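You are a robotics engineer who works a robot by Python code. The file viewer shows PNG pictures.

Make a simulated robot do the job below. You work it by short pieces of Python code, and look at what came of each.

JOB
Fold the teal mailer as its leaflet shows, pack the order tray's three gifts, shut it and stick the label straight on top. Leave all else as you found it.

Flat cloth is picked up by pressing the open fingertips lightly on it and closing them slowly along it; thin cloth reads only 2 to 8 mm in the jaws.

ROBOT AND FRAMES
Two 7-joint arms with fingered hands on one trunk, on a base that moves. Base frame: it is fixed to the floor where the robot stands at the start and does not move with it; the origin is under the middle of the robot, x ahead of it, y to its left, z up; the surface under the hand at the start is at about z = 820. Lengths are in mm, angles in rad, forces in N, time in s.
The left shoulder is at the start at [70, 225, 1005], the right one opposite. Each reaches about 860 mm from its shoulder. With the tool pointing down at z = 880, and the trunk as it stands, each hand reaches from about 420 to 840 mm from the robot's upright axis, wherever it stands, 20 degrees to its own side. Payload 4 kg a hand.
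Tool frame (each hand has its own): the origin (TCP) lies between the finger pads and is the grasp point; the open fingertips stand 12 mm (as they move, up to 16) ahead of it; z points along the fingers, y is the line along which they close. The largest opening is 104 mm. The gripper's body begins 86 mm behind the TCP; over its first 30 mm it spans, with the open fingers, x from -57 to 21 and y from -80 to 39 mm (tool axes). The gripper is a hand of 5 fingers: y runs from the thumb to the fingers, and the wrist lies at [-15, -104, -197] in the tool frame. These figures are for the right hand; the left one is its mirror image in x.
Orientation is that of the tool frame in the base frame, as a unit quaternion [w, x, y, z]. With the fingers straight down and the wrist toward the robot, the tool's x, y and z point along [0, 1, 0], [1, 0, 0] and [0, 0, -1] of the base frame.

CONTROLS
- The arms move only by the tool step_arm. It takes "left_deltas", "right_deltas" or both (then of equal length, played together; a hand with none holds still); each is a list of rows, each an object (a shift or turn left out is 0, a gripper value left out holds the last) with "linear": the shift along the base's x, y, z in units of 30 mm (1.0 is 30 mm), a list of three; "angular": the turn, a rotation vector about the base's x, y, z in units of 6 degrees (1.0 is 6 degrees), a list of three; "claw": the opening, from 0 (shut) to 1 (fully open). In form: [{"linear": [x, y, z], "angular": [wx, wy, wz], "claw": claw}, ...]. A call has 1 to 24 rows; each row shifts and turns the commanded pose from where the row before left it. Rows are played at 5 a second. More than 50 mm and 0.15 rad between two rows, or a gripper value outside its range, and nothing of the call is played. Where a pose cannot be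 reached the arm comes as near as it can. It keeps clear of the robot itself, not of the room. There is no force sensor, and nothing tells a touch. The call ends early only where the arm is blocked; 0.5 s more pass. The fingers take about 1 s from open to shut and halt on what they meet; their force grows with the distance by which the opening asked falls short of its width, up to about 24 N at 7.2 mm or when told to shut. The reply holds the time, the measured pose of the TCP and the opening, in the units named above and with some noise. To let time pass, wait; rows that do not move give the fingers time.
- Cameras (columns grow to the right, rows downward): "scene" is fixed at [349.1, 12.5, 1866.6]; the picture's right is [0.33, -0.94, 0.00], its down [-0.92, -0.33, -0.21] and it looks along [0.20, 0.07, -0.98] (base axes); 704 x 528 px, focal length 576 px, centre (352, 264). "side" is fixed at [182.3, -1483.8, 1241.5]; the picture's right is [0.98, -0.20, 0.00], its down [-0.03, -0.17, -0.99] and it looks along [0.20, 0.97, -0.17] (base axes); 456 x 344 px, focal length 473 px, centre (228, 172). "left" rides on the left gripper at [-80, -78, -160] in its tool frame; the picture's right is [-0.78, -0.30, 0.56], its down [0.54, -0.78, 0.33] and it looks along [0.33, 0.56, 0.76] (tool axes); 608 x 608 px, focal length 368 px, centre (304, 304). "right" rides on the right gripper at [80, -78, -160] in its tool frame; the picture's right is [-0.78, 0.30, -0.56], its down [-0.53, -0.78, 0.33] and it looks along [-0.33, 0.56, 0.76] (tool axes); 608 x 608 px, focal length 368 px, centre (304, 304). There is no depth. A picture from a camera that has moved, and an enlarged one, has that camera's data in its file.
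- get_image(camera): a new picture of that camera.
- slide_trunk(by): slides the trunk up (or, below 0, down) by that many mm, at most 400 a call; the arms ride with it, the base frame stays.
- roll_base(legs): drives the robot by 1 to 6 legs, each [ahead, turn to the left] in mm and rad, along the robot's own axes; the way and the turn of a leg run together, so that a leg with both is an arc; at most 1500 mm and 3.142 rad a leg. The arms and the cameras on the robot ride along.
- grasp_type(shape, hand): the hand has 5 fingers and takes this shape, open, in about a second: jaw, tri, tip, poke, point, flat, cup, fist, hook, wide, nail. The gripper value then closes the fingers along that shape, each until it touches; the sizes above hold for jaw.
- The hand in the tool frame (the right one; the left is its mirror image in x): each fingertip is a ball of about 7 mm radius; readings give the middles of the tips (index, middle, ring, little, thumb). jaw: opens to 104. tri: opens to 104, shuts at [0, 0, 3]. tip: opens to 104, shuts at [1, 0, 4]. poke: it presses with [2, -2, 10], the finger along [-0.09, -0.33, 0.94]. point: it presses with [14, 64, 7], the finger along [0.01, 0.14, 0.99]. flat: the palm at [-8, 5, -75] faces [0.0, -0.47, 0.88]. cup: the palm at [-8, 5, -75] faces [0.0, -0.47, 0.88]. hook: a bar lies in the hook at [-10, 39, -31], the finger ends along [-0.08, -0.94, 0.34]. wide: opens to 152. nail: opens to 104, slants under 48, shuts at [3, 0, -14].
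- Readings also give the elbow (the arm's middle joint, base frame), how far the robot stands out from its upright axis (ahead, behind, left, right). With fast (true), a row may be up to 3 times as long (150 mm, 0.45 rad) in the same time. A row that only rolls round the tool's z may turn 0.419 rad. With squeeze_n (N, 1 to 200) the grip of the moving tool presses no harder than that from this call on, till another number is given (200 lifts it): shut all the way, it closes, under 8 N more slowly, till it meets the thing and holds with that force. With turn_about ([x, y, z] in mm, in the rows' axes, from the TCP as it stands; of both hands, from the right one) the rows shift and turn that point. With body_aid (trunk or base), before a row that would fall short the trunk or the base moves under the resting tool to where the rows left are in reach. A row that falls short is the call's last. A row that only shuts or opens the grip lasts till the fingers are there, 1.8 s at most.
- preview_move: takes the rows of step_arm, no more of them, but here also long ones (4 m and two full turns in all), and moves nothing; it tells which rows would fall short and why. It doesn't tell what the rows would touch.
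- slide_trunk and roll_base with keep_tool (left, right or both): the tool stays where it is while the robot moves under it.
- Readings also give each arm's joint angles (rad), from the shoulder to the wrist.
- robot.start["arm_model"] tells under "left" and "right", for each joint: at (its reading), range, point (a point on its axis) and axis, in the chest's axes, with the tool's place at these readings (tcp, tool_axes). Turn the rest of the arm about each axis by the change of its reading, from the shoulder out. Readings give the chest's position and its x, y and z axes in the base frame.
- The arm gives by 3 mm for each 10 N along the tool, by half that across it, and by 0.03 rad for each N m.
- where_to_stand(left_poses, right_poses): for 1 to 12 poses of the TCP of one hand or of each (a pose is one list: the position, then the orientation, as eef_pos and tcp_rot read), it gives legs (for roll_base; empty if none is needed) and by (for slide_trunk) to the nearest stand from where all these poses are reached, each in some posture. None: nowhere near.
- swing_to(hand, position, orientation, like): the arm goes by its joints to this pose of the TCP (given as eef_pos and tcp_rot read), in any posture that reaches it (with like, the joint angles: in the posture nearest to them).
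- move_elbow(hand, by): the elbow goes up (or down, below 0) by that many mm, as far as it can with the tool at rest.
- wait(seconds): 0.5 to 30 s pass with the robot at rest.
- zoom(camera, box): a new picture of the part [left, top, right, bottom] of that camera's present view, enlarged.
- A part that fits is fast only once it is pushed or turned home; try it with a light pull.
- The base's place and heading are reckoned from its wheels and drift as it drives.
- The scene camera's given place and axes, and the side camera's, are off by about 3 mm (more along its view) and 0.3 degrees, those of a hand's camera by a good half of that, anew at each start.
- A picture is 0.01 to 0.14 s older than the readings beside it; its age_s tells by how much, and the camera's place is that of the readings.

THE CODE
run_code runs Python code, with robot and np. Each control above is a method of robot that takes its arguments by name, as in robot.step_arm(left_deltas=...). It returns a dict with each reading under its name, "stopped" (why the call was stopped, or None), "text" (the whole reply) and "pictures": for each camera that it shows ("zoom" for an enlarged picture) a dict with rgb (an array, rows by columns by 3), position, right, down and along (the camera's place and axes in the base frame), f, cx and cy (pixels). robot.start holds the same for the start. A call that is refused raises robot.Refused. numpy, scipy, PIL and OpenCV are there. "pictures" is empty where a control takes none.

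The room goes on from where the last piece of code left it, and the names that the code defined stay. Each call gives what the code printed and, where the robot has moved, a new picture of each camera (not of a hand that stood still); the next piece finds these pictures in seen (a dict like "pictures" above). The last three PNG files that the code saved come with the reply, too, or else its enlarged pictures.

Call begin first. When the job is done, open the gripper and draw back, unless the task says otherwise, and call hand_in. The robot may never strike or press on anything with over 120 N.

Request:
begin()

```text
The code runs in /workdir/runs/start0.
time_s: 0.0
left_eef_pos: [405.2, 447.5, 970.2]
left_tcp_rot: [0.0, 0.707, 0.707, -0.001]
left_grip_width: 103.9
left_shape: jaw
left_fingertips: [[-6.4, 58.1, 3.3], [11.2, 58.1, 3.9], [27.9, 60.1, 0.5], [43.4, 57.1, -19.2], [0.3, -58.4, 2.0]]
left_joint angles: [0.251, 1.335, 0.525, 2.04, 1.429, -1.775, 0.351]
left_elbow: [103.2, 550.8, 942.2]
right_eef_pos: [611.3, 8.0, 1021.8]
right_tcp_rot: [0.0, 0.707, 0.708, 0.0]
right_grip_width: 103.8
right_shape: jaw
right_fingertips: [[6.3, 58.3, 2.8], [-10.9, 58.5, 4.4], [-28.2, 58.9, 0.7], [-43.0, 57.4, -18.8], [-0.3, -59.4, 2.2]]
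right_joint angles: [1.62, 0.073, -0.915, 1.311, 0.799, -1.89, 0.901]
right_elbow: [397.7, -231.9, 1033.7]
trunk travel left (down, up): [-500.0, 440.0]
robot x, y, heading: [-2.3, 2.5, -0.006]
stands out: [687.0, 270.0, 618.0, 310.0]
chest position: [-0.2, 0.8, 1005.9]
chest axes: [[1.0, 0.0, -0.0002], [0.0, 1.0, -0.0002], [0.0002, 0.0002, 1.0]]
at 0 s; pictures: scene, right, left, side
```

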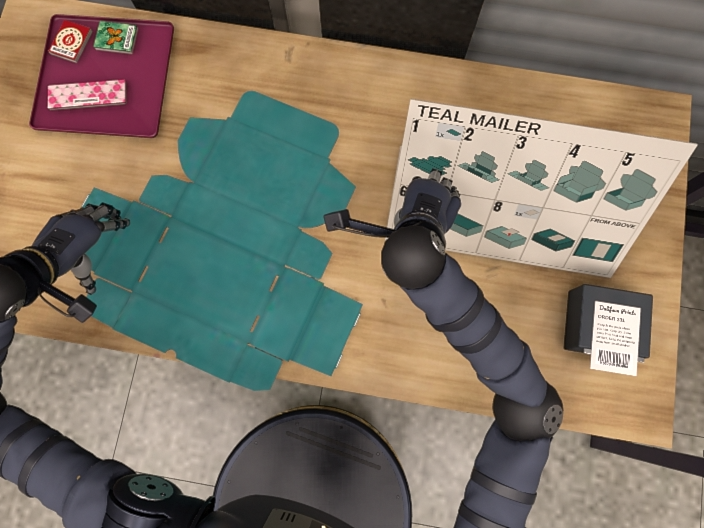

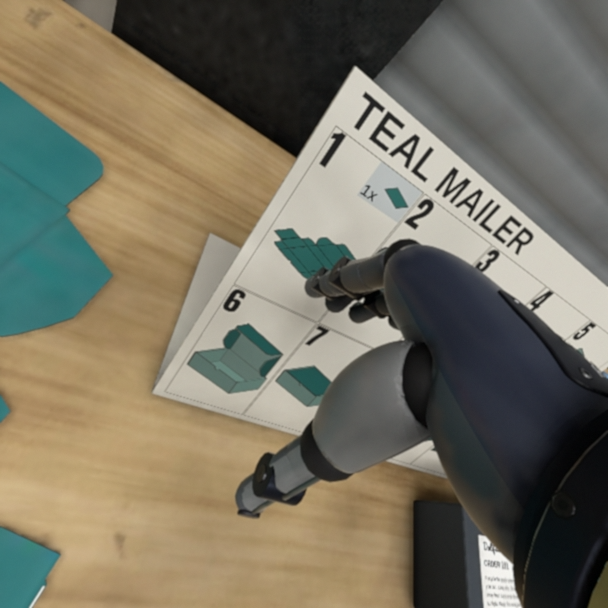

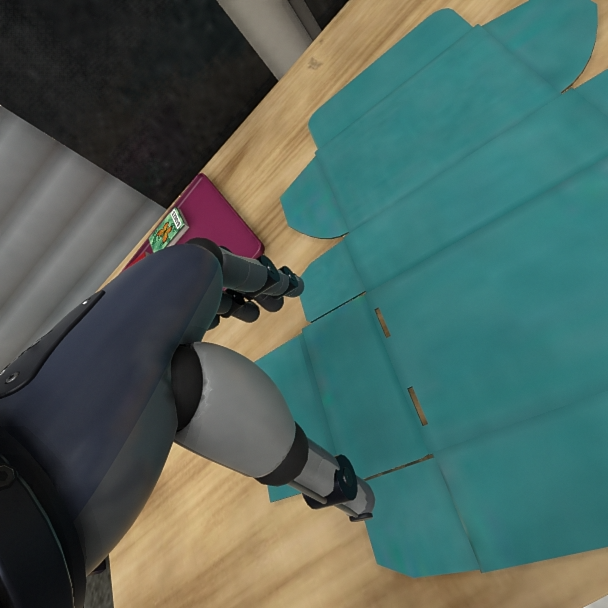

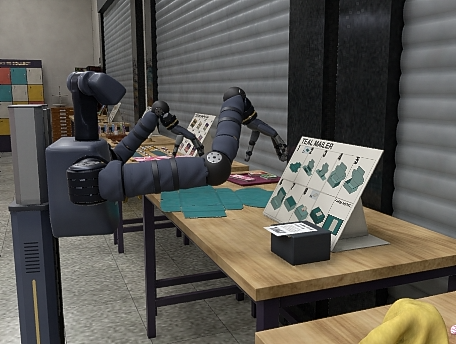

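```python
import numpy as np
from PIL import Image
print(robot.start.keys())
print(robot.start["arm_model"])
r=robot.zoom(camera="scene", box=[380,90,704,290])
print(r['pictures']['zoom']['rgb'].shape)
Image.fromarray(r['pictures']['zoom']['rgb']).save('a.png')
r=robot.zoom(camera="side", box=[255,125,395,245])
Image.fromarray(r['pictures']['zoom']['rgb']).save('b.png')
r=robot.zoom(camera="scene", box=[60,70,390,400])
Image.fromarray(r['pictures']['zoom']['rgb']).save('c.png')
```

```text
dict_keys(['stopped', 'text', 'time_s', 'left_eef_pos', 'left_tcp_rot', 'left_grip_width', 'left_shape', 'left_fingertips', 'left_joint angles', 'left_elbow', 'right_eef_pos', 'right_tcp_rot', 'right_grip_width', 'right_shape', 'right_fingertips', 'right_joint angles', 'right_elbow', 'trunk travel left (down, up)', 'robot x, y, heading', 'stands out', 'chest position', 'chest axes', 'pictures', 'arm_model'])
{'left': {'at': [0.25168, 1.33535, 0.52482, 2.04046, 1.42925, -1.77448, 0.35046], 'range': [[-1.15192, 2.96706], [-0.40143, 2.56563], [-2.56563, 2.56563], [0.03491, 2.51327], [-2.86234, 2.86234], [-2.00713, 2.00713], [-3.00197, 3.00197]], 'point': [[69.8, 154.8, 0.1], [69.8, 224.8, 0.1], [75.6, 321.1, -22.2], [103.4, 548.0, -60.6], [171.7, 533.1, 12.5], [300.9, 462.3, 163.3], [334.0, 462.2, 119.4]], 'axis': [[0.0, -1.0, -0.0002], [0.9685, -0.0001, 0.2492], [-0.0581, -0.9724, 0.2258], [0.6949, -0.2018, -0.6902], [-0.6128, 0.336, -0.7152], [-0.2744, -0.9392, -0.2062], [-0.6018, 0.0005, 0.7987]], 'slides': [False, False, False, False, False, False, False], 'tcp': [405.3, 447.1, -34.0], 'tool_axes': [[0.0003, 1.0, -0.0005], [1.0, -0.0003, -0.0001], [-0.0001, -0.0005, -1.0]]}, 'right': {'at': [1.62001, 0.07348, -0.91385, 1.31127, 0.79866, -1.88984, 0.90094], 'range': [[-1.15192, 2.96706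], [-0.40143, 2.56563], [-2.56563, 2.56563], [0.03491, 2.51327], [-2.86234, 2.86234], [-2.00713, 2.00713], [-3.00197, 3.00197]], 'point': [[69.8, -155.2, 0.0], [69.8, -225.2, 0.0], [168.5, -232.5, 4.9], [399.1, -233.7, 28.6], [446.3, -165.3, 86.4], [505.8, -8.4, 213.9], [538.9, -8.4, 170.0]], 'axis': [[0.0, -1.0, -0.0002], [0.0494, 0.0002, -0.9988], [0.9961, -0.0735, 0.0493], [-0.084, -0.6092, 0.7885], [0.2826, 0.7443, 0.6051], [0.626, -0.6211, 0.4715], [0.6015, -0.0002, -0.7989]], 'slides': [False, False, False, False, False, False, False], 'tcp': [610.2, 6.5, 16.7], 'tool_axes': [[0.0003, 1.0, -0.0001], [1.0, -0.0003, -0.0004], [-0.0004, -0.0001, -1.0]]}}
(528, 704, 3)
at 0 s; pictures: a.png, b.png, c.png
```

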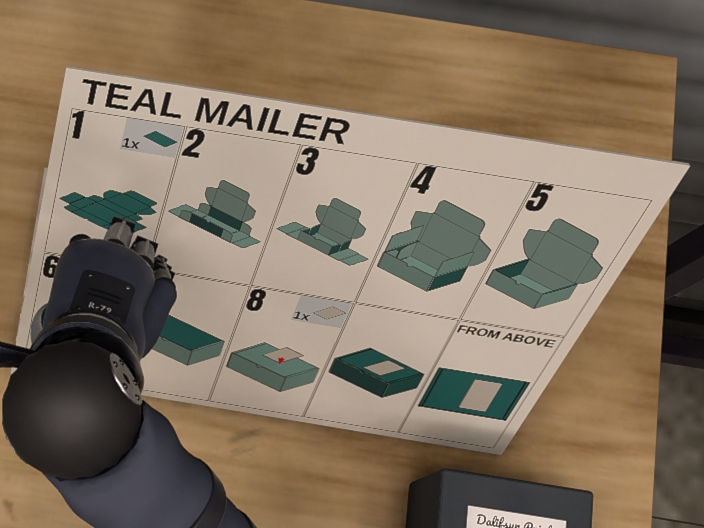

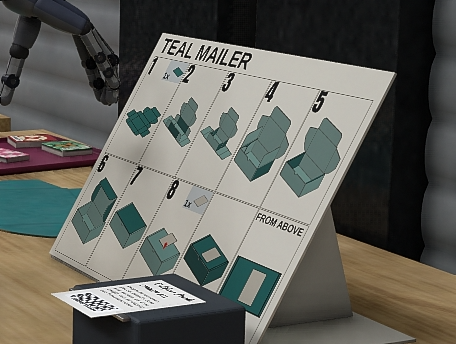

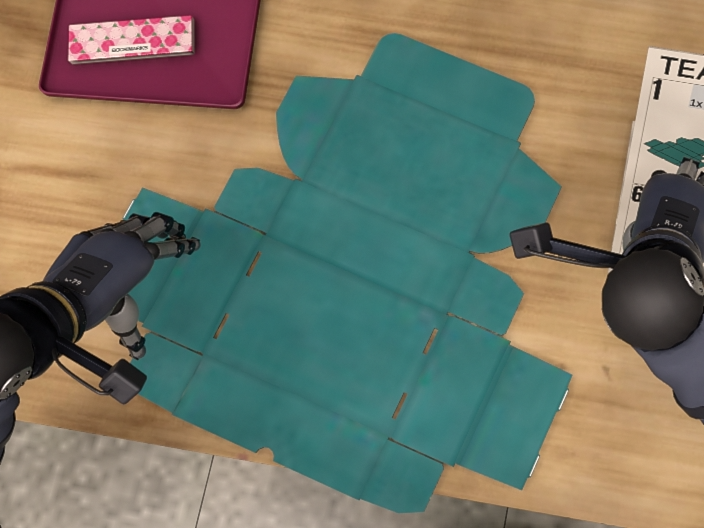

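```python
def zoom(cam, box, name=None):
    r=robot.zoom(camera=cam, box=box)
    p=r['pictures']['zoom']
    if name: Image.fromarray(p['rgb']).save(name)
    return p
zoom("scene",[450,130,570,220],'a.png')
zoom("scene",[550,140,670,230],'b.png')
zoom("scene",[450,190,640,280],'c.png')
```

```text
at 0 s; pictures: a.png, b.png, c.png
```

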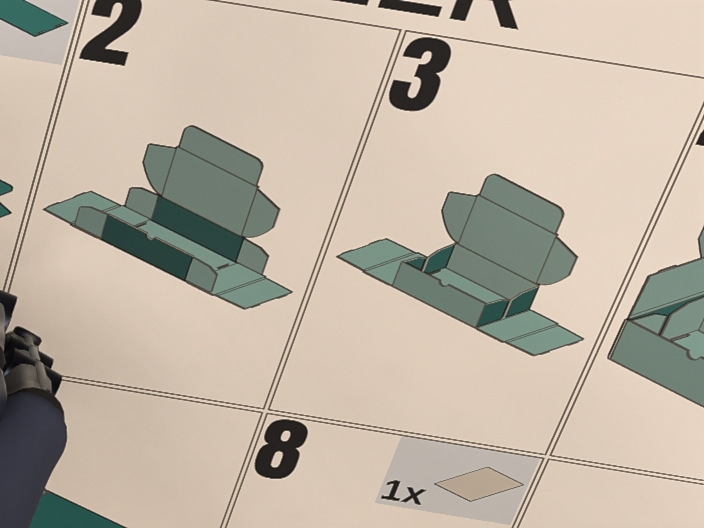

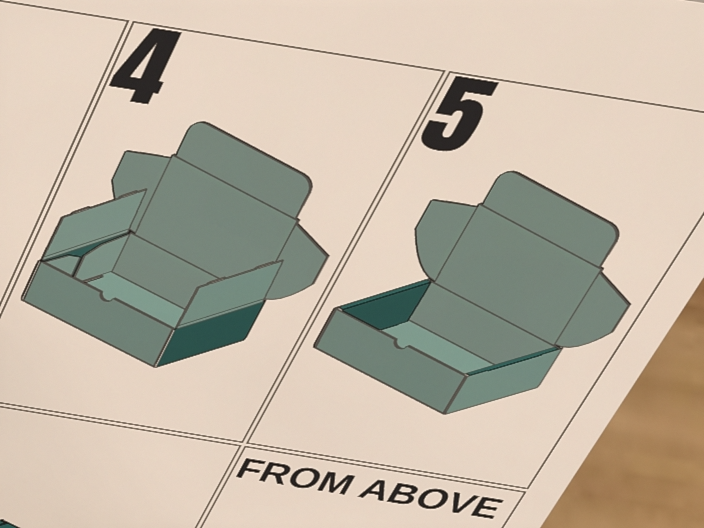

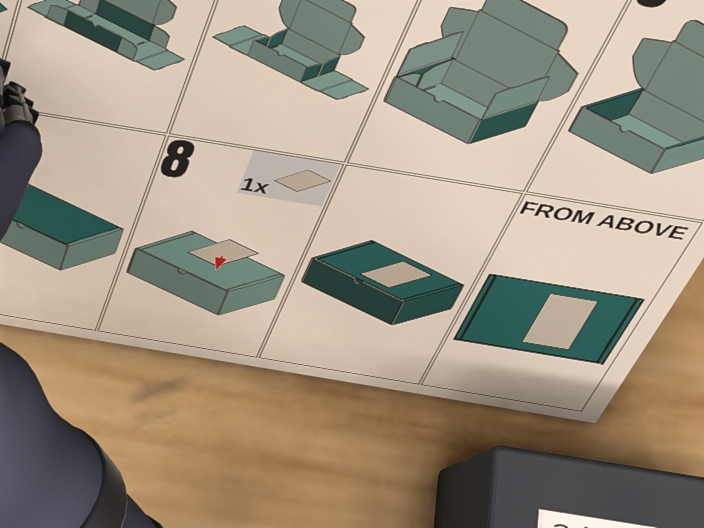

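```python
zoom("right",[160,280,340,440],'a.png')
zoom("scene",[540,270,680,390],'b.png')
zoom("scene",[10,0,200,150],'c.png')
```

```text
at 0 s; pictures: a.png, b.png, c.png
```

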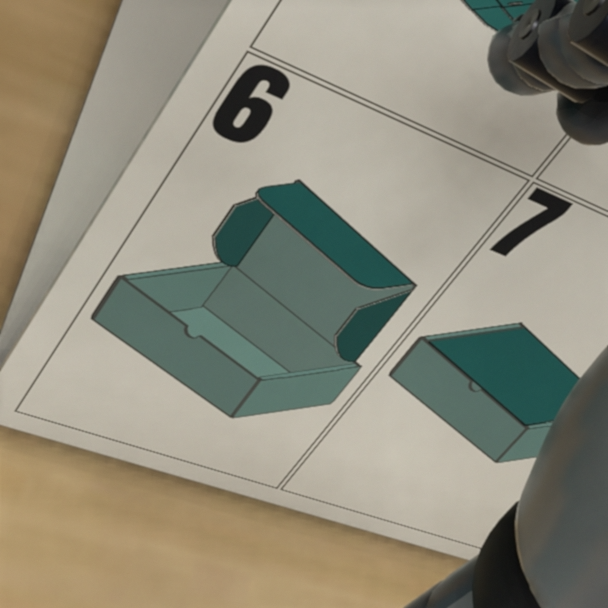

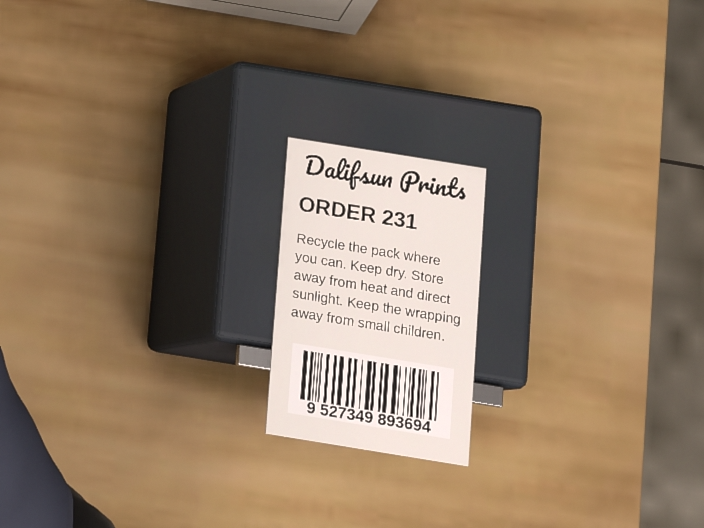

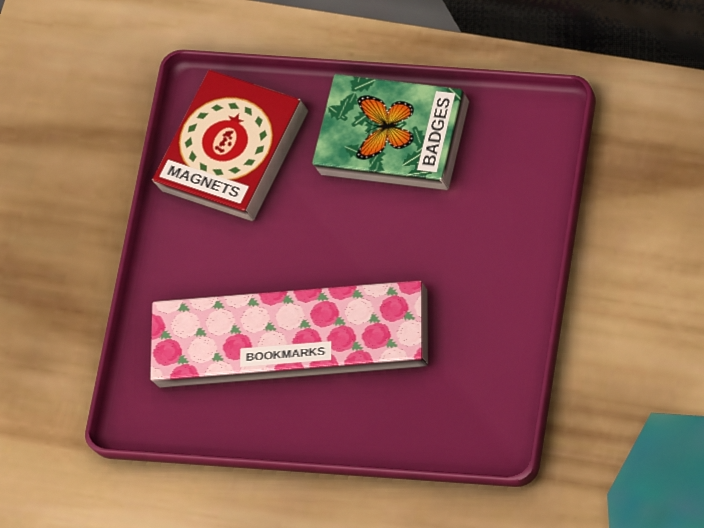

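```python
from scipy.spatial.transform import Rotation as Rot
import cv2
def ray(p,u,v):
    d=np.array(p['along'])+np.array(p['right'])*(u-p['cx'])/p['f']+np.array(p['down'])*(v-p['cy'])/p['f']
    return np.array(p['position'],float), d/np.linalg.norm(d)
def onz(p,u,v,z=820):
    o,d=ray(p,u,v); return o+d*(z-o[2])/d[2]
def proj(p,X):
    d=np.array(X,float)-np.array(p['position'])
    z=d@np.array(p['along'])
    return np.array([p['cx']+p['f']*(d@np.array(p['right']))/z, p['cy']+p['f']*(d@np.array(p['down']))/z])
def tri(obs):
    A=np.zeros((3,3));b=np.zeros(3);rs=[]
    for p,u,v in obs:
        o,d=ray(p,u,v);M=np.eye(3)-np.outer(d,d);A+=M;b+=M@o;rs.append((o,M))
    X=np.linalg.solve(A,b)
    return X,[round(float(np.linalg.norm(M@(X-o))),1) for o,M in rs]
np.set_printoptions(precision=1,suppress=True,linewidth=160)
S=robot.start['pictures']['scene']
print({k:v for k,v in S.items() if k!='rgb'})
for n,(u,v) in dict(tabTL=(0,0),tabTR=(692,95),tabBR=(672,445),tabBL=(0,330)).items(): print(n,onz(S,u,v))
p=zoom("scene",[60,70,390,400])
print({k:v for k,v in p.items() if k!='rgb'})
for n,(u,v) in dict(bBL=(265,233),bBR=(447,314),bFL=(202,354),bFR=(388,438),lidL=(300,180),lidR=(472,253),tuckL=(358,77),tuckR=(520,145),frontL=(174,413),frontR=(360,498),sideR1=(572,374),sideR2=(523,489)).items(): print(n,onz(p,u,v))
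```

```text
{'position': array([ 349.1,   12.5, 1866.6]), 'right': array([ 0.3, -0.9,  0. ]), 'down': array([-0.9, -0.3, -0.2]), 'along': array([ 0.2,  0.1, -1. ]), 'f': 575.6, 'cx': 352.0, 'cy': 264.0, 'age_s': 0.048}
tabTL [838.5 955.  820. ]
tabTR [1105.7 -433.8  820. ]
tabBR [ 440.6 -546.8  820. ]
tabBL [228.6 647.4 820. ]
{'position': array([ 349.1,   12.5, 1866.6]), 'right': array([ 0.3, -0.9,  0. ]), 'down': array([-0.9, -0.3, -0.2]), 'along': array([ 0.2,  0.1, -1. ]), 'f': 920.9, 'cx': 555.2, 'cy': 310.4, 'age_s': 0.048}
bBL [531.  441.2 820. ]
bBR [511.6 203.4 820. ]
bFL [373.4 452.1 820. ]
bFR [355.8 215.1 820. ]
lidL [605.8 427.9 820. ]
lidR [590.  201.9 820. ]
tuckL [752.6 412.6 820. ]
tuckR [735.8 194.9 820. ]
frontL [300.8 454.3 820. ]
frontR [283.7 219.9 820. ]
sideR1 [494.   43.5 820. ]
sideR2 [353.7  52.2 820. ]
at 0 s; pictures: 011_zoom.png
```

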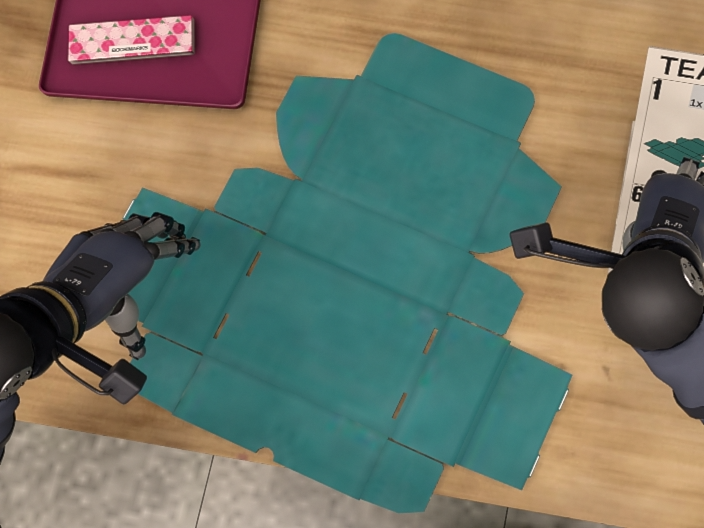

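```python
zoom("side",[150,160,290,230],'a.png')
zoom("side",[150,175,226,230],'b.png')
zoom("left",[250,250,500,600],'c.png')
```

```text
at 0 s; pictures: a.png, b.png, c.png
```

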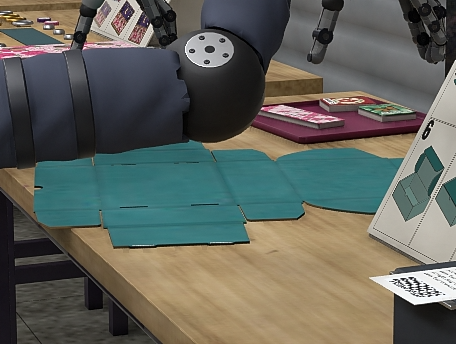

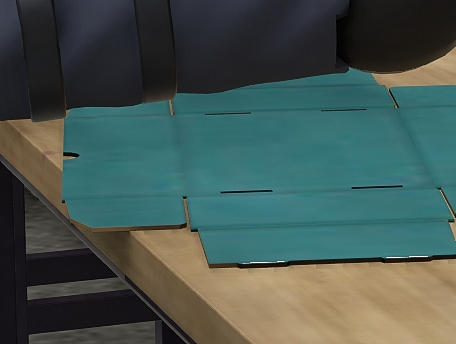

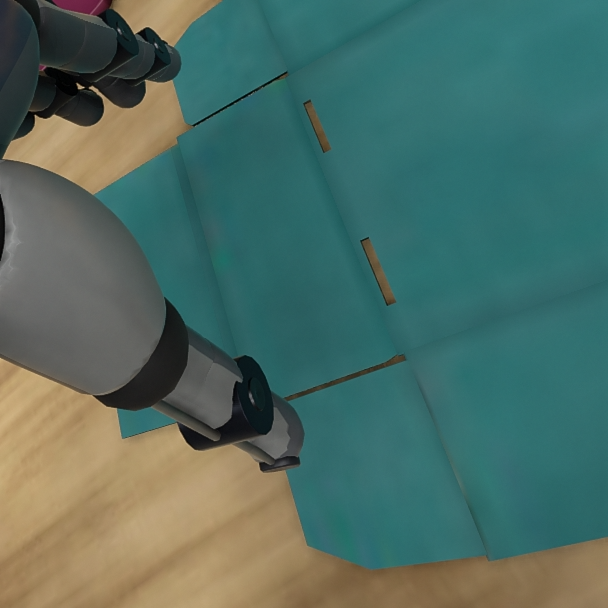

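```python
ST={'r':robot.start}
CMD={}
def q2R(q): return Rot.from_quat([q[1],q[2],q[3],q[0]]).as_matrix()
def R2q(R):
    q=Rot.from_matrix(R).as_quat(); return [float(q[3]),float(q[0]),float(q[1]),float(q[2])]
def meas(h): 
    r=ST['r']; return np.array(r[h+'_eef_pos'],float), q2R(r[h+'_tcp_rot'])
def sync(h=None):
    for k in ([h] if h else ['left','right']): CMD[k]=meas(k)
sync()
def upd(r):
    ST['r']=r
    if r.get('stopped'): print('STOPPED:',r['stopped'])
    return r
def show(h=None):
    r=ST['r']
    for k in ([h] if h else ['left','right']):
        p,R=meas(k); pc,Rc=CMD[k]
        print(k,'pos',p,'err',p-pc,'roterr(deg)',np.degrees(Rot.from_matrix(R@Rc.T).as_rotvec()),'grip',r[k+'_grip_width'],r[k+'_shape'],'t',r['time_s'])
def rows_between(p0,R0,p1,R1,n):
    dv=(np.array(p1)-p0)/n/30
    w=Rot.from_matrix(R1@R0.T).as_rotvec()/n/np.radians(6)
    return [{'linear':[float(x) for x in dv],'angular':[float(x) for x in w]} for i in range(n)]
def nsteps(p0,R0,p1,R1,step,astep):
    return max(1,int(np.ceil(np.linalg.norm(np.array(p1)-p0)/step-1e-6)),int(np.ceil(np.linalg.norm(Rot.from_matrix(R1@R0.T).as_rotvec())/astep-1e-6)))
def plan(paths,step=35,astep=0.13):
    # paths: {hand:[(p,R,claw),...]} equal numbers of waypoints
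    cur={h:CMD[h] for h in paths}; rows={h:[] for h in paths}; poses={h:[] for h in paths}
    N=len(next(iter(paths.values())))
    for i in range(N):
        tg={}
        for h in paths:
            w=paths[h][i]; p=cur[h][0] if w[0] is None else np.array(w[0],float); R=cur[h][1] if (len(w)<2 or w[1] is None) else w[1]
            tg[h]=(p,R,w[2] if len(w)>2 else None)
        n=max(nsteps(*cur[h],tg[h][0],tg[h][1],step,astep) for h in paths)
        for h in paths:
            rr=rows_between(*cur[h],tg[h][0],tg[h][1],n)
            if tg[h][2] is not None:
                for x in rr: x['claw']=float(tg[h][2])
            rows[h]+=rr
            rv=Rot.from_matrix(tg[h][1]@cur[h][1].T).as_rotvec()
            for k in range(1,n+1): poses[h].append((cur[h][0]+(tg[h][0]-cur[h][0])*k/n, Rot.from_rotvec(rv*k/n).as_matrix()@cur[h][1]))
            cur[h]=tg[h][:2]
    return rows,poses
def go(paths,step=35,astep=0.13,**kw):
    rows,poses=plan(paths,step,astep)
    n=len(next(iter(rows.values())))
    for i in range(0,n,24):
        r=upd(robot.step_arm(**{h+'_deltas':rows[h][i:i+24] for h in rows},**kw))
        for h in rows: CMD[h]=poses[h][min(i+24,n)-1]
        if r.get('stopped'):
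            print(r['text'][:600]); 
            for h in rows: sync(h)
            return False
    return True
def mv(h,p=None,R=None,claw=None,**kw): return go({h:[(p,R,claw)]},**kw)
def rel(h,d,**kw): return mv(h,CMD[h][0]+np.array(d,float),**kw)
def pic(cam,name=None):
    r=robot.get_image(camera=cam); p=r['pictures'][cam]
    if name: Image.fromarray(p['rgb']).save(name)
    return p
go({'left':[([420,640,1100],None)],'right':[([560,-100,1150],None)]})
show()
print(ST['r']['text'])
```

```text
left pos [ 422.1  640.7 1100.6] err [2.1 0.7 0.6] roterr(deg) [-0.1  0.1 -0.1] grip 103.9 jaw t 1.9
right pos [ 557.5 -102.6 1151. ] err [-2.5 -2.6  1. ] roterr(deg) [ 0.1  0.1 -0. ] grip 103.6 jaw t 1.9
time_s: 1.9
left_eef_pos: [422.1, 640.7, 1100.6]
left_tcp_rot: [0.0, 0.708, 0.707, -0.002]
left_grip_width: 103.9
left_shape: jaw
left_fingertips: [[-6.4, 58.1, 3.3], [11.2, 58.1, 3.9], [27.9, 60.1, 0.5], [43.4, 57.1, -19.2], [0.3, -58.4, 2.0]]
left_joint angles: [-0.012, 1.922, 0.489, 1.031, 1.911, -1.548, -0.353]
left_elbow: [85.5, 530.6, 1128.8]
right_eef_pos: [557.5, -102.6, 1151.0]
right_tcp_rot: [-0.001, 0.707, 0.708, 0.0]
right_grip_width: 103.6
right_shape: jaw
right_fingertips: [[6.3, 58.3, 2.8], [-10.9, 58.5, 4.4], [-28.2, 58.9, 0.7], [-43.0, 57.4, -18.8], [-0.3, -59.4, 2.2]]
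right_joint angles: [2.091, 0.41, -1.227, 1.347, 1.389, -1.829, 0.894]
right_elbow: [336.4, -337.7, 1168.6]
left joints allow a turn about the tool's z of: [0.698, -2.443]
right joints allow a turn about the tool's z of: [1.396, -1.745]
trunk travel left (down, up): [-500.0, 440.0]
robot x, y, heading: [-2.3, 2.5, -0.006]
stands out: [634.0, 270.0, 704.0, 417.0]
chest position: [1.0, 0.7, 1006.5]
chest axes: [[1.0, 0.0, -0.0004], [0.0, 1.0, -0.0002], [0.0004, 0.0002, 1.0]]
at 2 s; pictures: scene, right, left, side
```

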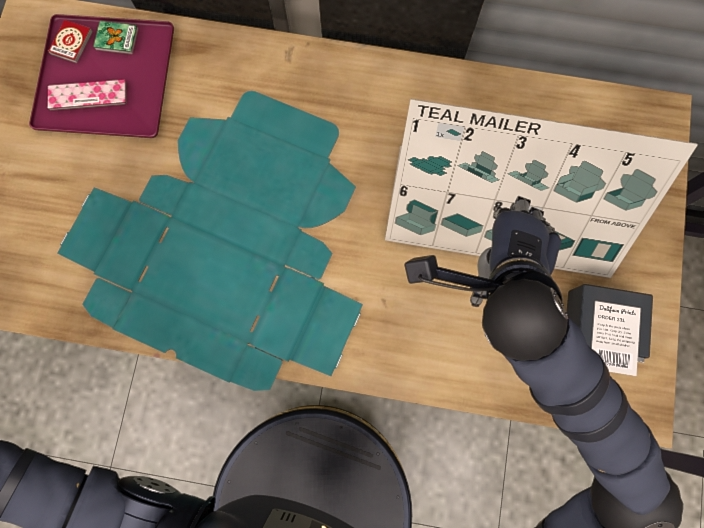

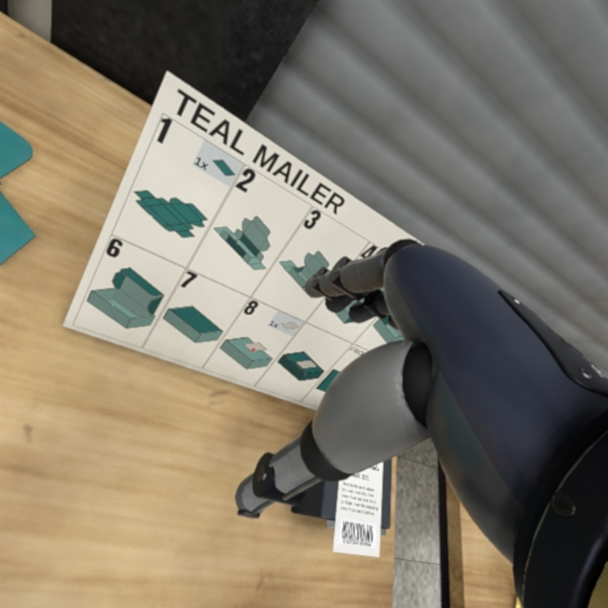

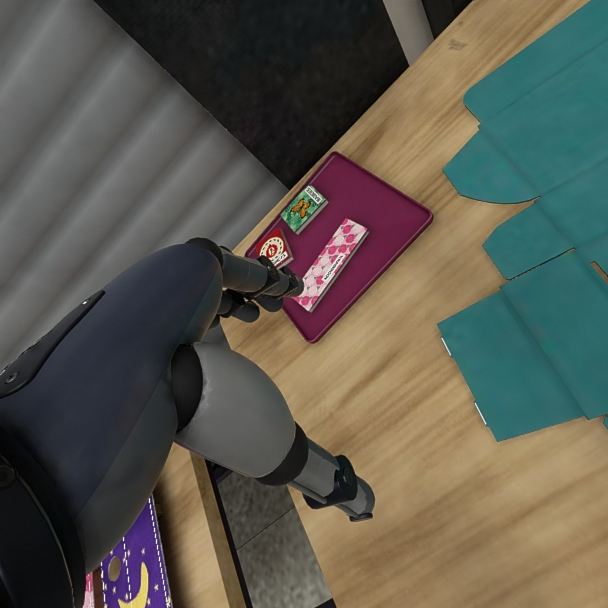

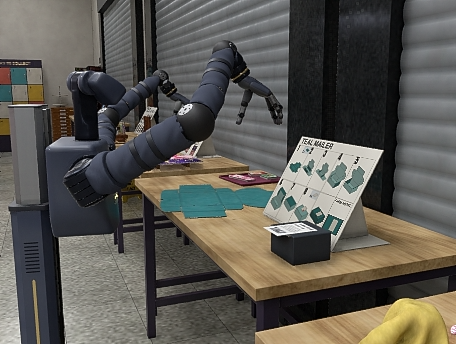

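```python
S0=pic('scene'); Image.fromarray(S0['rgb']).save('scene0.png')
def Rz(a): return Rot.from_euler('z',a,degrees=True).as_matrix()
def Rx(a): return Rot.from_euler('x',a,degrees=True).as_matrix()
def Ry(a): return Rot.from_euler('y',a,degrees=True).as_matrix()
def projN(p,X):
    d=X-np.array(p['position']); z=d@np.array(p['along'])
    return np.stack([p['cx']+p['f']*(d@np.array(p['right']))/z, p['cy']+p['f']*(d@np.array(p['down']))/z],-1)
def ortho(p,c,yaw,xr,yr,z=822,s=2,grid=20,name=None):
    # picture up = local +x, left = local +y
    xs=np.arange(xr[1],xr[0],-1/s); ys=np.arange(yr[1],yr[0],-1/s)
    X,Y=np.meshgrid(xs,ys,indexing='ij'); P=np.stack([X,Y,0*X],-1)@Rz(yaw).T+np.array([c[0],c[1],z])
    uv=(projN(p,P)-0.5).astype(np.float32)
    im=cv2.remap(p['rgb'],uv[...,0],uv[...,1],cv2.INTER_CUBIC).copy()
    if grid:
        ov=im.copy()
        for x in range(int(np.ceil(xr[0]/grid))*grid,int(xr[1])+1,grid):
            r=int(round((xr[1]-x)*s)); cv2.line(ov,(0,r),(im.shape[1],r),(255,255,0),1); cv2.putText(im,str(x),(2,r-2),0,0.35,(255,255,255),1);cv2.putText(ov,str(x),(2,r-2),0,0.35,(255,255,255),1)
        for y in range(int(np.ceil(yr[0]/grid))*grid,int(yr[1])+1,grid):
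            c_=int(round((yr[1]-y)*s)); cv2.line(ov,(c_,0),(c_,im.shape[0]),(255,255,0),1); cv2.putText(im,str(y),(c_+1,10),0,0.35,(255,255,255),1);cv2.putText(ov,str(y),(c_+1,10),0,0.35,(255,255,255),1)
        im=cv2.addWeighted(im,0.75,ov,0.25,0)
    if name: Image.fromarray(im).save(name)
    return im
Z0=zoom("scene",[40,80,380,400])
ortho(Z0,(443,328),-4.2,(-180,400),(-300,300),s=2,name='a.png');
```

```text
at 2 s; pictures: scene0.png, a.png
```

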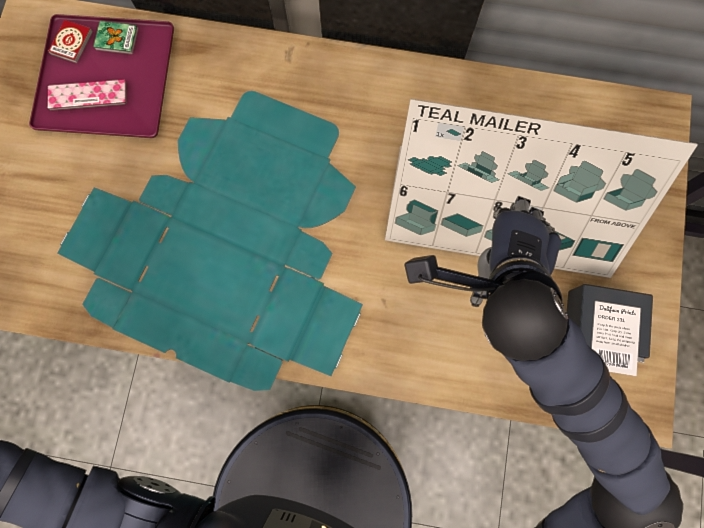

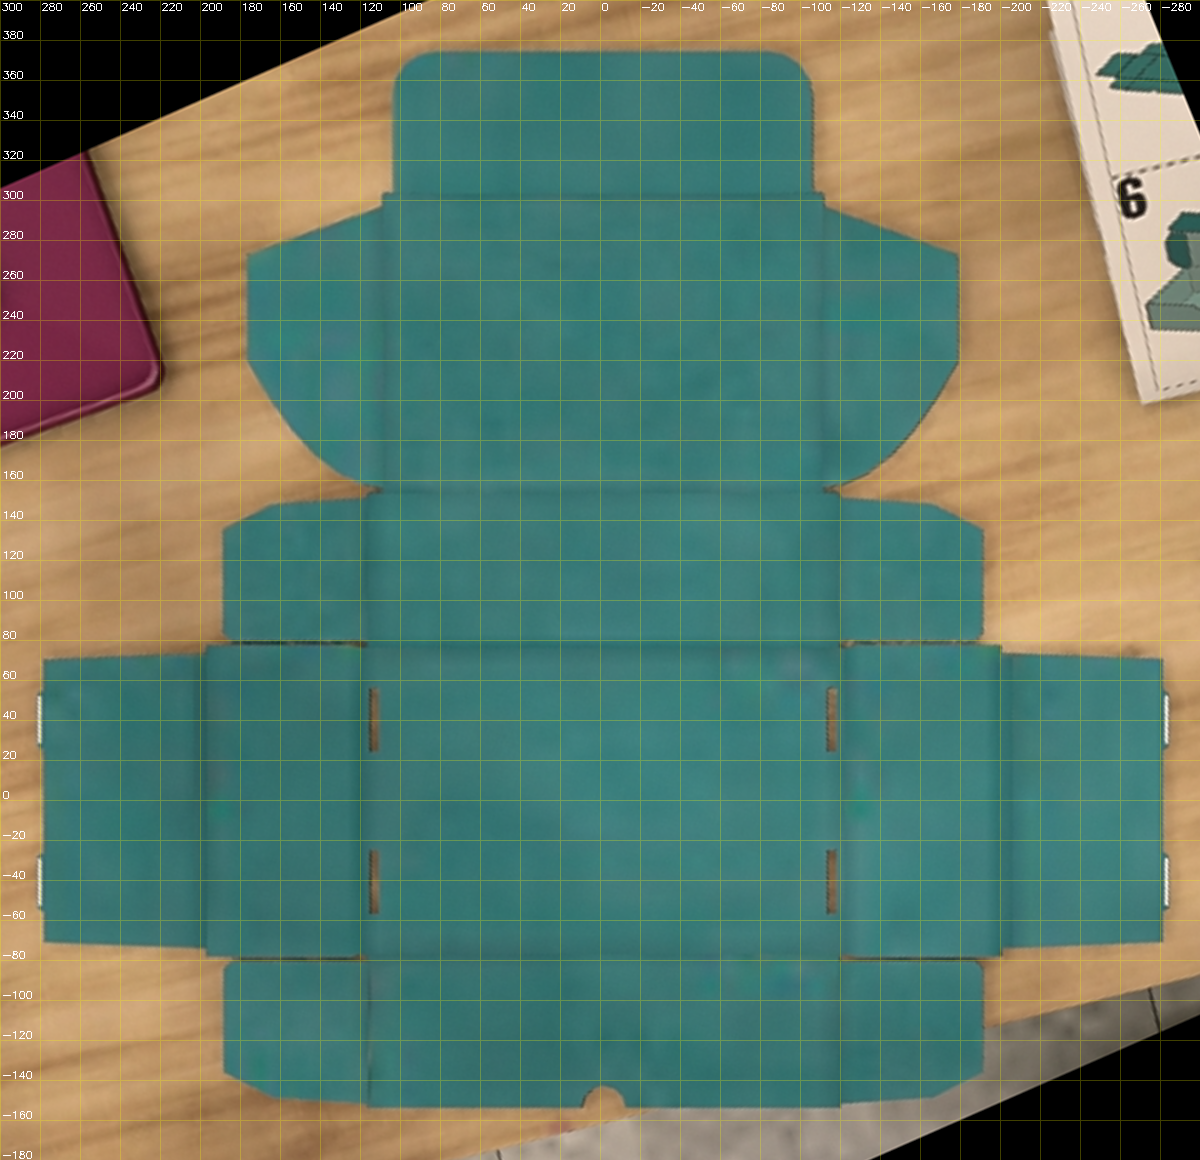

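```python
L0=zoom("left",[420,300,580,460],'a.png')
Z1=zoom("scene",[45,170,165,280],'b.png')
print(seen.keys())
```

```text
dict_keys(['scene', 'right', 'left', 'side'])
at 2 s; pictures: a.png, b.png
```

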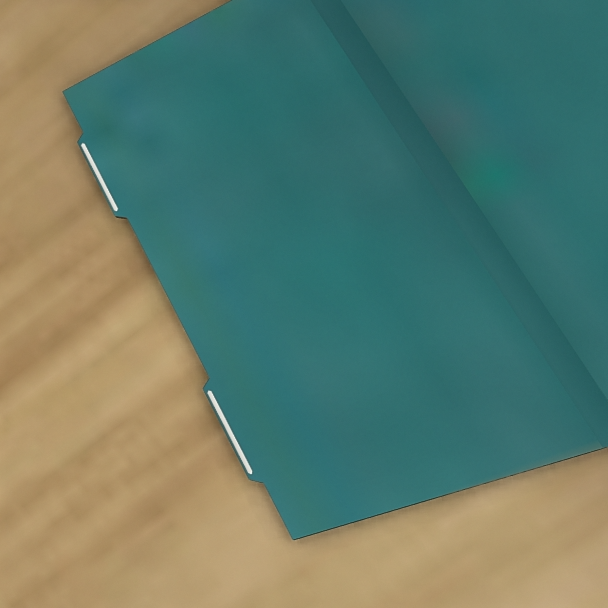

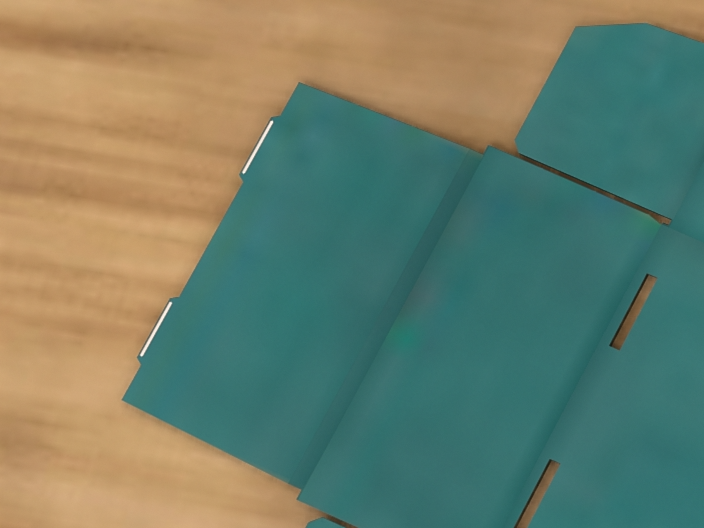

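```python
print(tri([(L0,63,92),(Z1,299,82)]))
print(tri([(L0,294,539),(Z1,122,400)]))
Ls=robot.start['pictures']['left']
print(tri([(L0,294,539),(Ls,270,502)]))
print(onz(L0,63,92,822),onz(L0,294,539,822),onz(Z1,299,82,822),onz(Z1,122,400,822))
r=robot.where_to_stand(left_poses=[[500,600,830,0,.707,.707,0],[330,330,830,0,.707,.707,0],[800,330,830,0,.707,.707,0]],right_poses=[[430,50,830,0,.707,.707,0],[330,330,830,0,.707,.707,0],[800,330,830,0,.707,.707,0]])
print(r['text'])
```

```text
(array([530.5, 597.8, 823.5]), [3.5, 3.5])
(array([389.2, 606.1, 829.2]), [3.2, 3.2])
(array([386.4, 606.4, 822.9]), [0.2, 0.2])
[527.6 596.4 822. ] [386.7 606.5 822. ] [533.8 600.8 822. ] [392.6 610.7 822. ]
legs: [[0.0, 0.927], [375.0, 0.0], [0.0, -0.927]]
by: 300.0
at 2 s; pictures: scene, side
```

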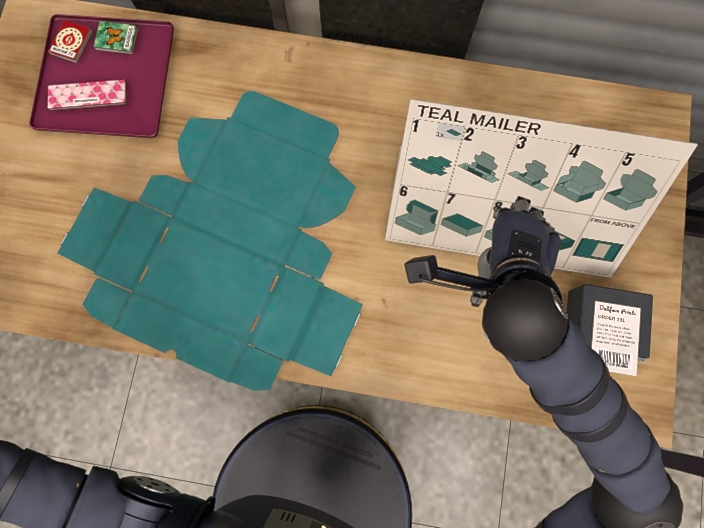

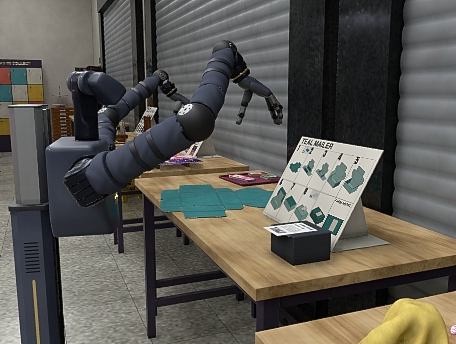

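```python
upd(robot.slide_trunk(by=200)); sync()
go({'left':[([480,280,1250],None)],'right':[([480,-280,1250],None)]})
show()
x,y,h=ST['r']['robot x, y, heading']; print(x,y,h)
tx,ty,th=-70,364,np.radians(-4.2)
a=np.arctan2(ty-y,tx-x); d=np.hypot(tx-x,ty-y)
r=upd(robot.roll_base(legs=[[0,float(a-h)],[float(d),0],[0,float(th-a)]])); sync()
print(r['text'])
```

```text
left pos [ 482.2  276.7 1250.6] err [ 2.2 -3.3  0.6] roterr(deg) [-0.1 -0.1  0. ] grip 103.9 jaw t 8.2
right pos [ 480.8 -278.4 1249.8] err [ 0.8  1.6 -0.2] roterr(deg) [-0.1 -0.1  0. ] grip 103.6 jaw t 8.2
-2.3 2.5 -0.006
time_s: 19.2
left_eef_pos: [443.1, 589.8, 1249.2]
left_tcp_rot: [0.0, 0.735, 0.678, 0.0]
left_grip_width: 103.9
left_shape: jaw
left_fingertips: [[-6.4, 58.1, 3.3], [11.2, 58.1, 3.9], [27.9, 60.1, 0.5], [43.4, 57.1, -19.2], [0.3, -58.4, 2.0]]
left_joint angles: [-0.169, 2.271, 0.599, 1.936, 1.916, -1.11, 0.752]
left_elbow: [102.0, 812.0, 1421.8]
right_eef_pos: [397.8, 35.9, 1249.7]
right_tcp_rot: [0.0, 0.735, 0.678, 0.0]
right_grip_width: 103.6
right_shape: jaw
right_fingertips: [[6.3, 58.3, 2.8], [-10.9, 58.5, 4.4], [-28.2, 58.9, 0.7], [-43.0, 57.4, -18.8], [-0.3, -59.4, 2.2]]
right_joint angles: [1.963, 1.082, -1.229, 1.939, 1.503, -1.723, 0.833]
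right_elbow: [127.3, -171.5, 1277.2]
trunk travel left (down, up): [-701.0, 239.0]
robot x, y, heading: [-59.2, 353.0, -0.078]
stands out: [557.0, 270.0, 552.0, 581.0]
chest position: [-58.5, 353.1, 1205.9]
chest axes: [[0.9968, -0.08, -0.0001], [0.08, 0.9968, -0.0003], [0.0001, 0.0003, 1.0]]
at 19 s; pictures: scene, right, left, side
```

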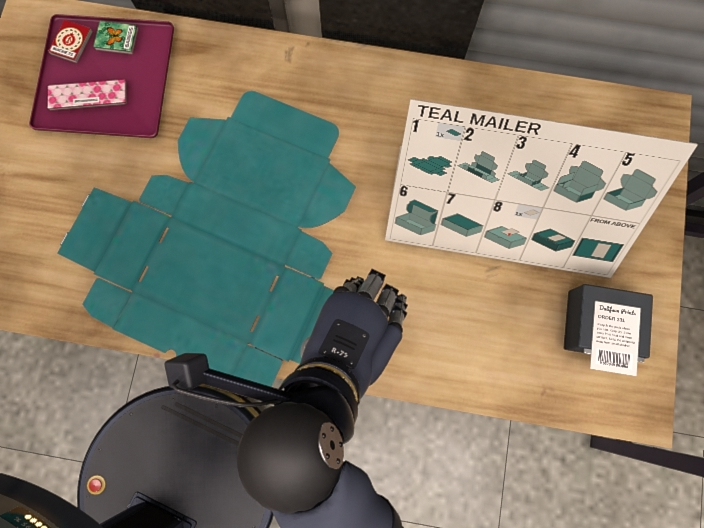

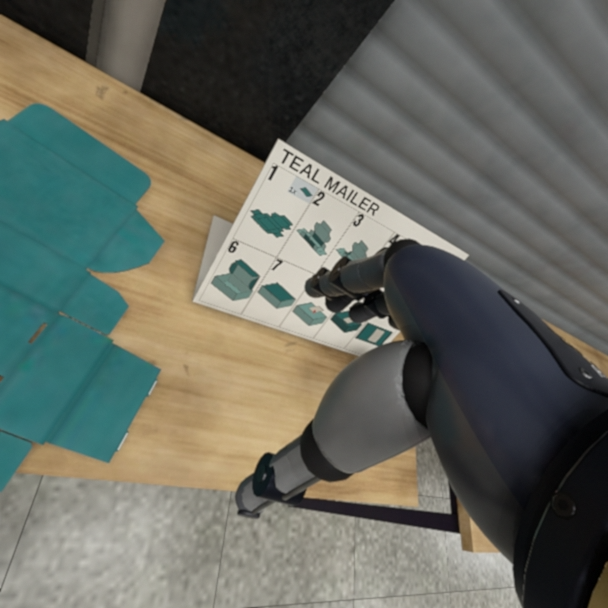

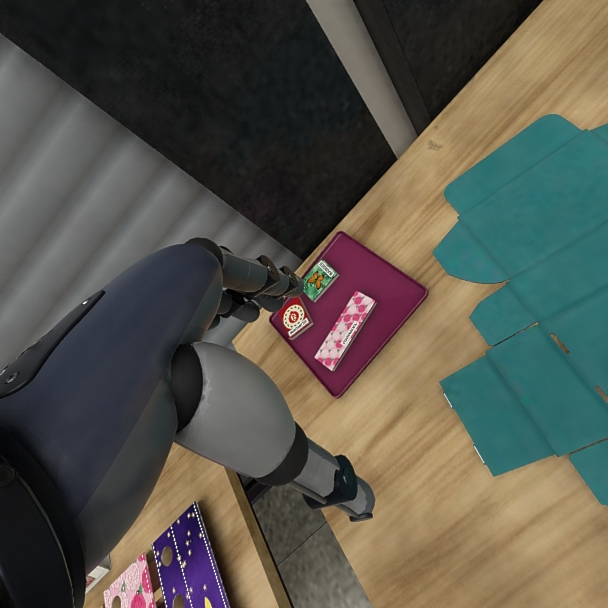

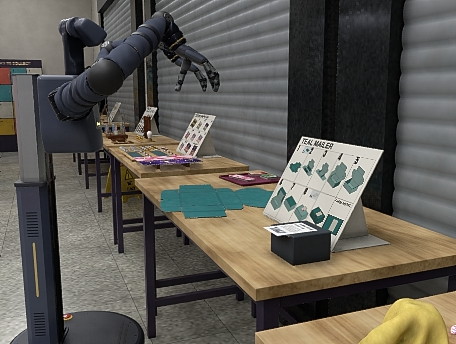

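```python
RD=np.array([[0,1,0],[1,0,0],[0,0,-1.]])  # fingers down, wrist toward robot
def shape(h,s):
    r=upd(robot.grasp_type(shape=s,hand=h)); print(h,s,r[h+'_fingertips'],r[h+'_grip_width']); return r
def claw(h,c,n=1,**kw):
    r=upd(robot.step_arm(**{h+'_deltas':[{'claw':float(c)}]*n},**kw)); return r
def tips(h): return np.array(ST['r'][h+'_fingertips'],float)
def sidezoom(X,half=130,name=None,cam='side'):
    p=robot.start['pictures'][cam]; u=proj(p,X); dz=(np.array(X)-p['position'])@p['along']; w=half*p['f']/dz
    H,W=p['rgb'].shape[:2]; w=min(w,H/2*W/H); hh=w*H/W
    l=np.clip(u[0]-w,0,W-2*w); t=np.clip(u[1]-hh,0,H-2*hh)
    return zoom(cam,[float(l),float(t),float(l+2*w),float(t+2*hh)],name)
go({'left':[([450,620,1050],Rz(-4.2)@RD)],'right':[([420,60,1000],Rz(-4.2)@RD)]})
ims=[]
def grab():
    p=sidezoom(meas('right')[0]+[-15,0,50],130); ims.append(p['rgb'])
shape('right','nail'); grab()
claw('right',0.46); print(tips('right'),ST['r']['right_grip_width']); grab()
claw('right',0.25); print(tips('right'),ST['r']['right_grip_width']); grab()
claw('right',0); print(tips('right'),ST['r']['right_grip_width']); grab()
for s in ['poke','point','flat','hook']:
    shape('right',s); grab()
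Image.fromarray(np.vstack([np.hstack(ims[0:2]),np.hstack(ims[2:4])])).save('a.png')
Image.fromarray(np.vstack([np.hstack(ims[4:6]),np.hstack(ims[6:8])])).save('b.png')
```

```text
right nail [[1.3, 58.9, 3.2], [-9.4, -3.0, -45.2], [-25.0, -6.5, -51.6], [-37.1, -9.7, -57.2], [-0.3, -59.4, 2.2]] 103.3
[[  1.4  31.1 -14.2]
 [ -9.4  -2.9 -46.3]
 [-24.9  -6.7 -54.7]
 [-36.5  -7.3 -61.1]
 [ -0.2 -31.4 -13.8]] 48.2
[[  3.9  15.7 -14.2]
 [ -8.3  -4.1 -48.9]
 [-25.1  -7.  -57.7]
 [-36.8  -7.9 -63.1]
 [  3.  -17.7 -16.1]] 22.5
[[  3.9   5.2 -12.5]
 [ -9.1  -3.5 -47.5]
 [-25.3  -7.3 -55.6]
 [-36.8  -7.7 -62.5]
 [  1.1  -7.1 -13.7]] 0.0
right poke [[3.0, -2.1, 1.9], [-9.1, -1.7, -42.5], [-24.9, -6.6, -51.5], [-38.0, -9.1, -55.0], [15.2, 4.1, -36.6]] 0.0
right point [[12.8, 59.8, 2.1], [-9.6, -8.3, -52.6], [-24.6, -9.6, -60.3], [-38.9, -9.8, -61.1], [18.6, 33.1, -26.6]] 0.0
right flat [[11.3, 93.1, -20.9], [-11.3, 98.9, -12.5], [-32.0, 87.6, -15.4], [-54.7, 66.4, -27.0], [40.6, 56.8, -48.4]] 0.0
right hook [[7.7, 36.2, -14.5], [-9.6, 38.6, -9.3], [-29.4, 35.6, -14.5], [-46.2, 24.7, -28.2], [47.8, 50.6, -41.7]] 40.2
at 33 s; pictures: scene, right, left, side, a.png, b.png
```

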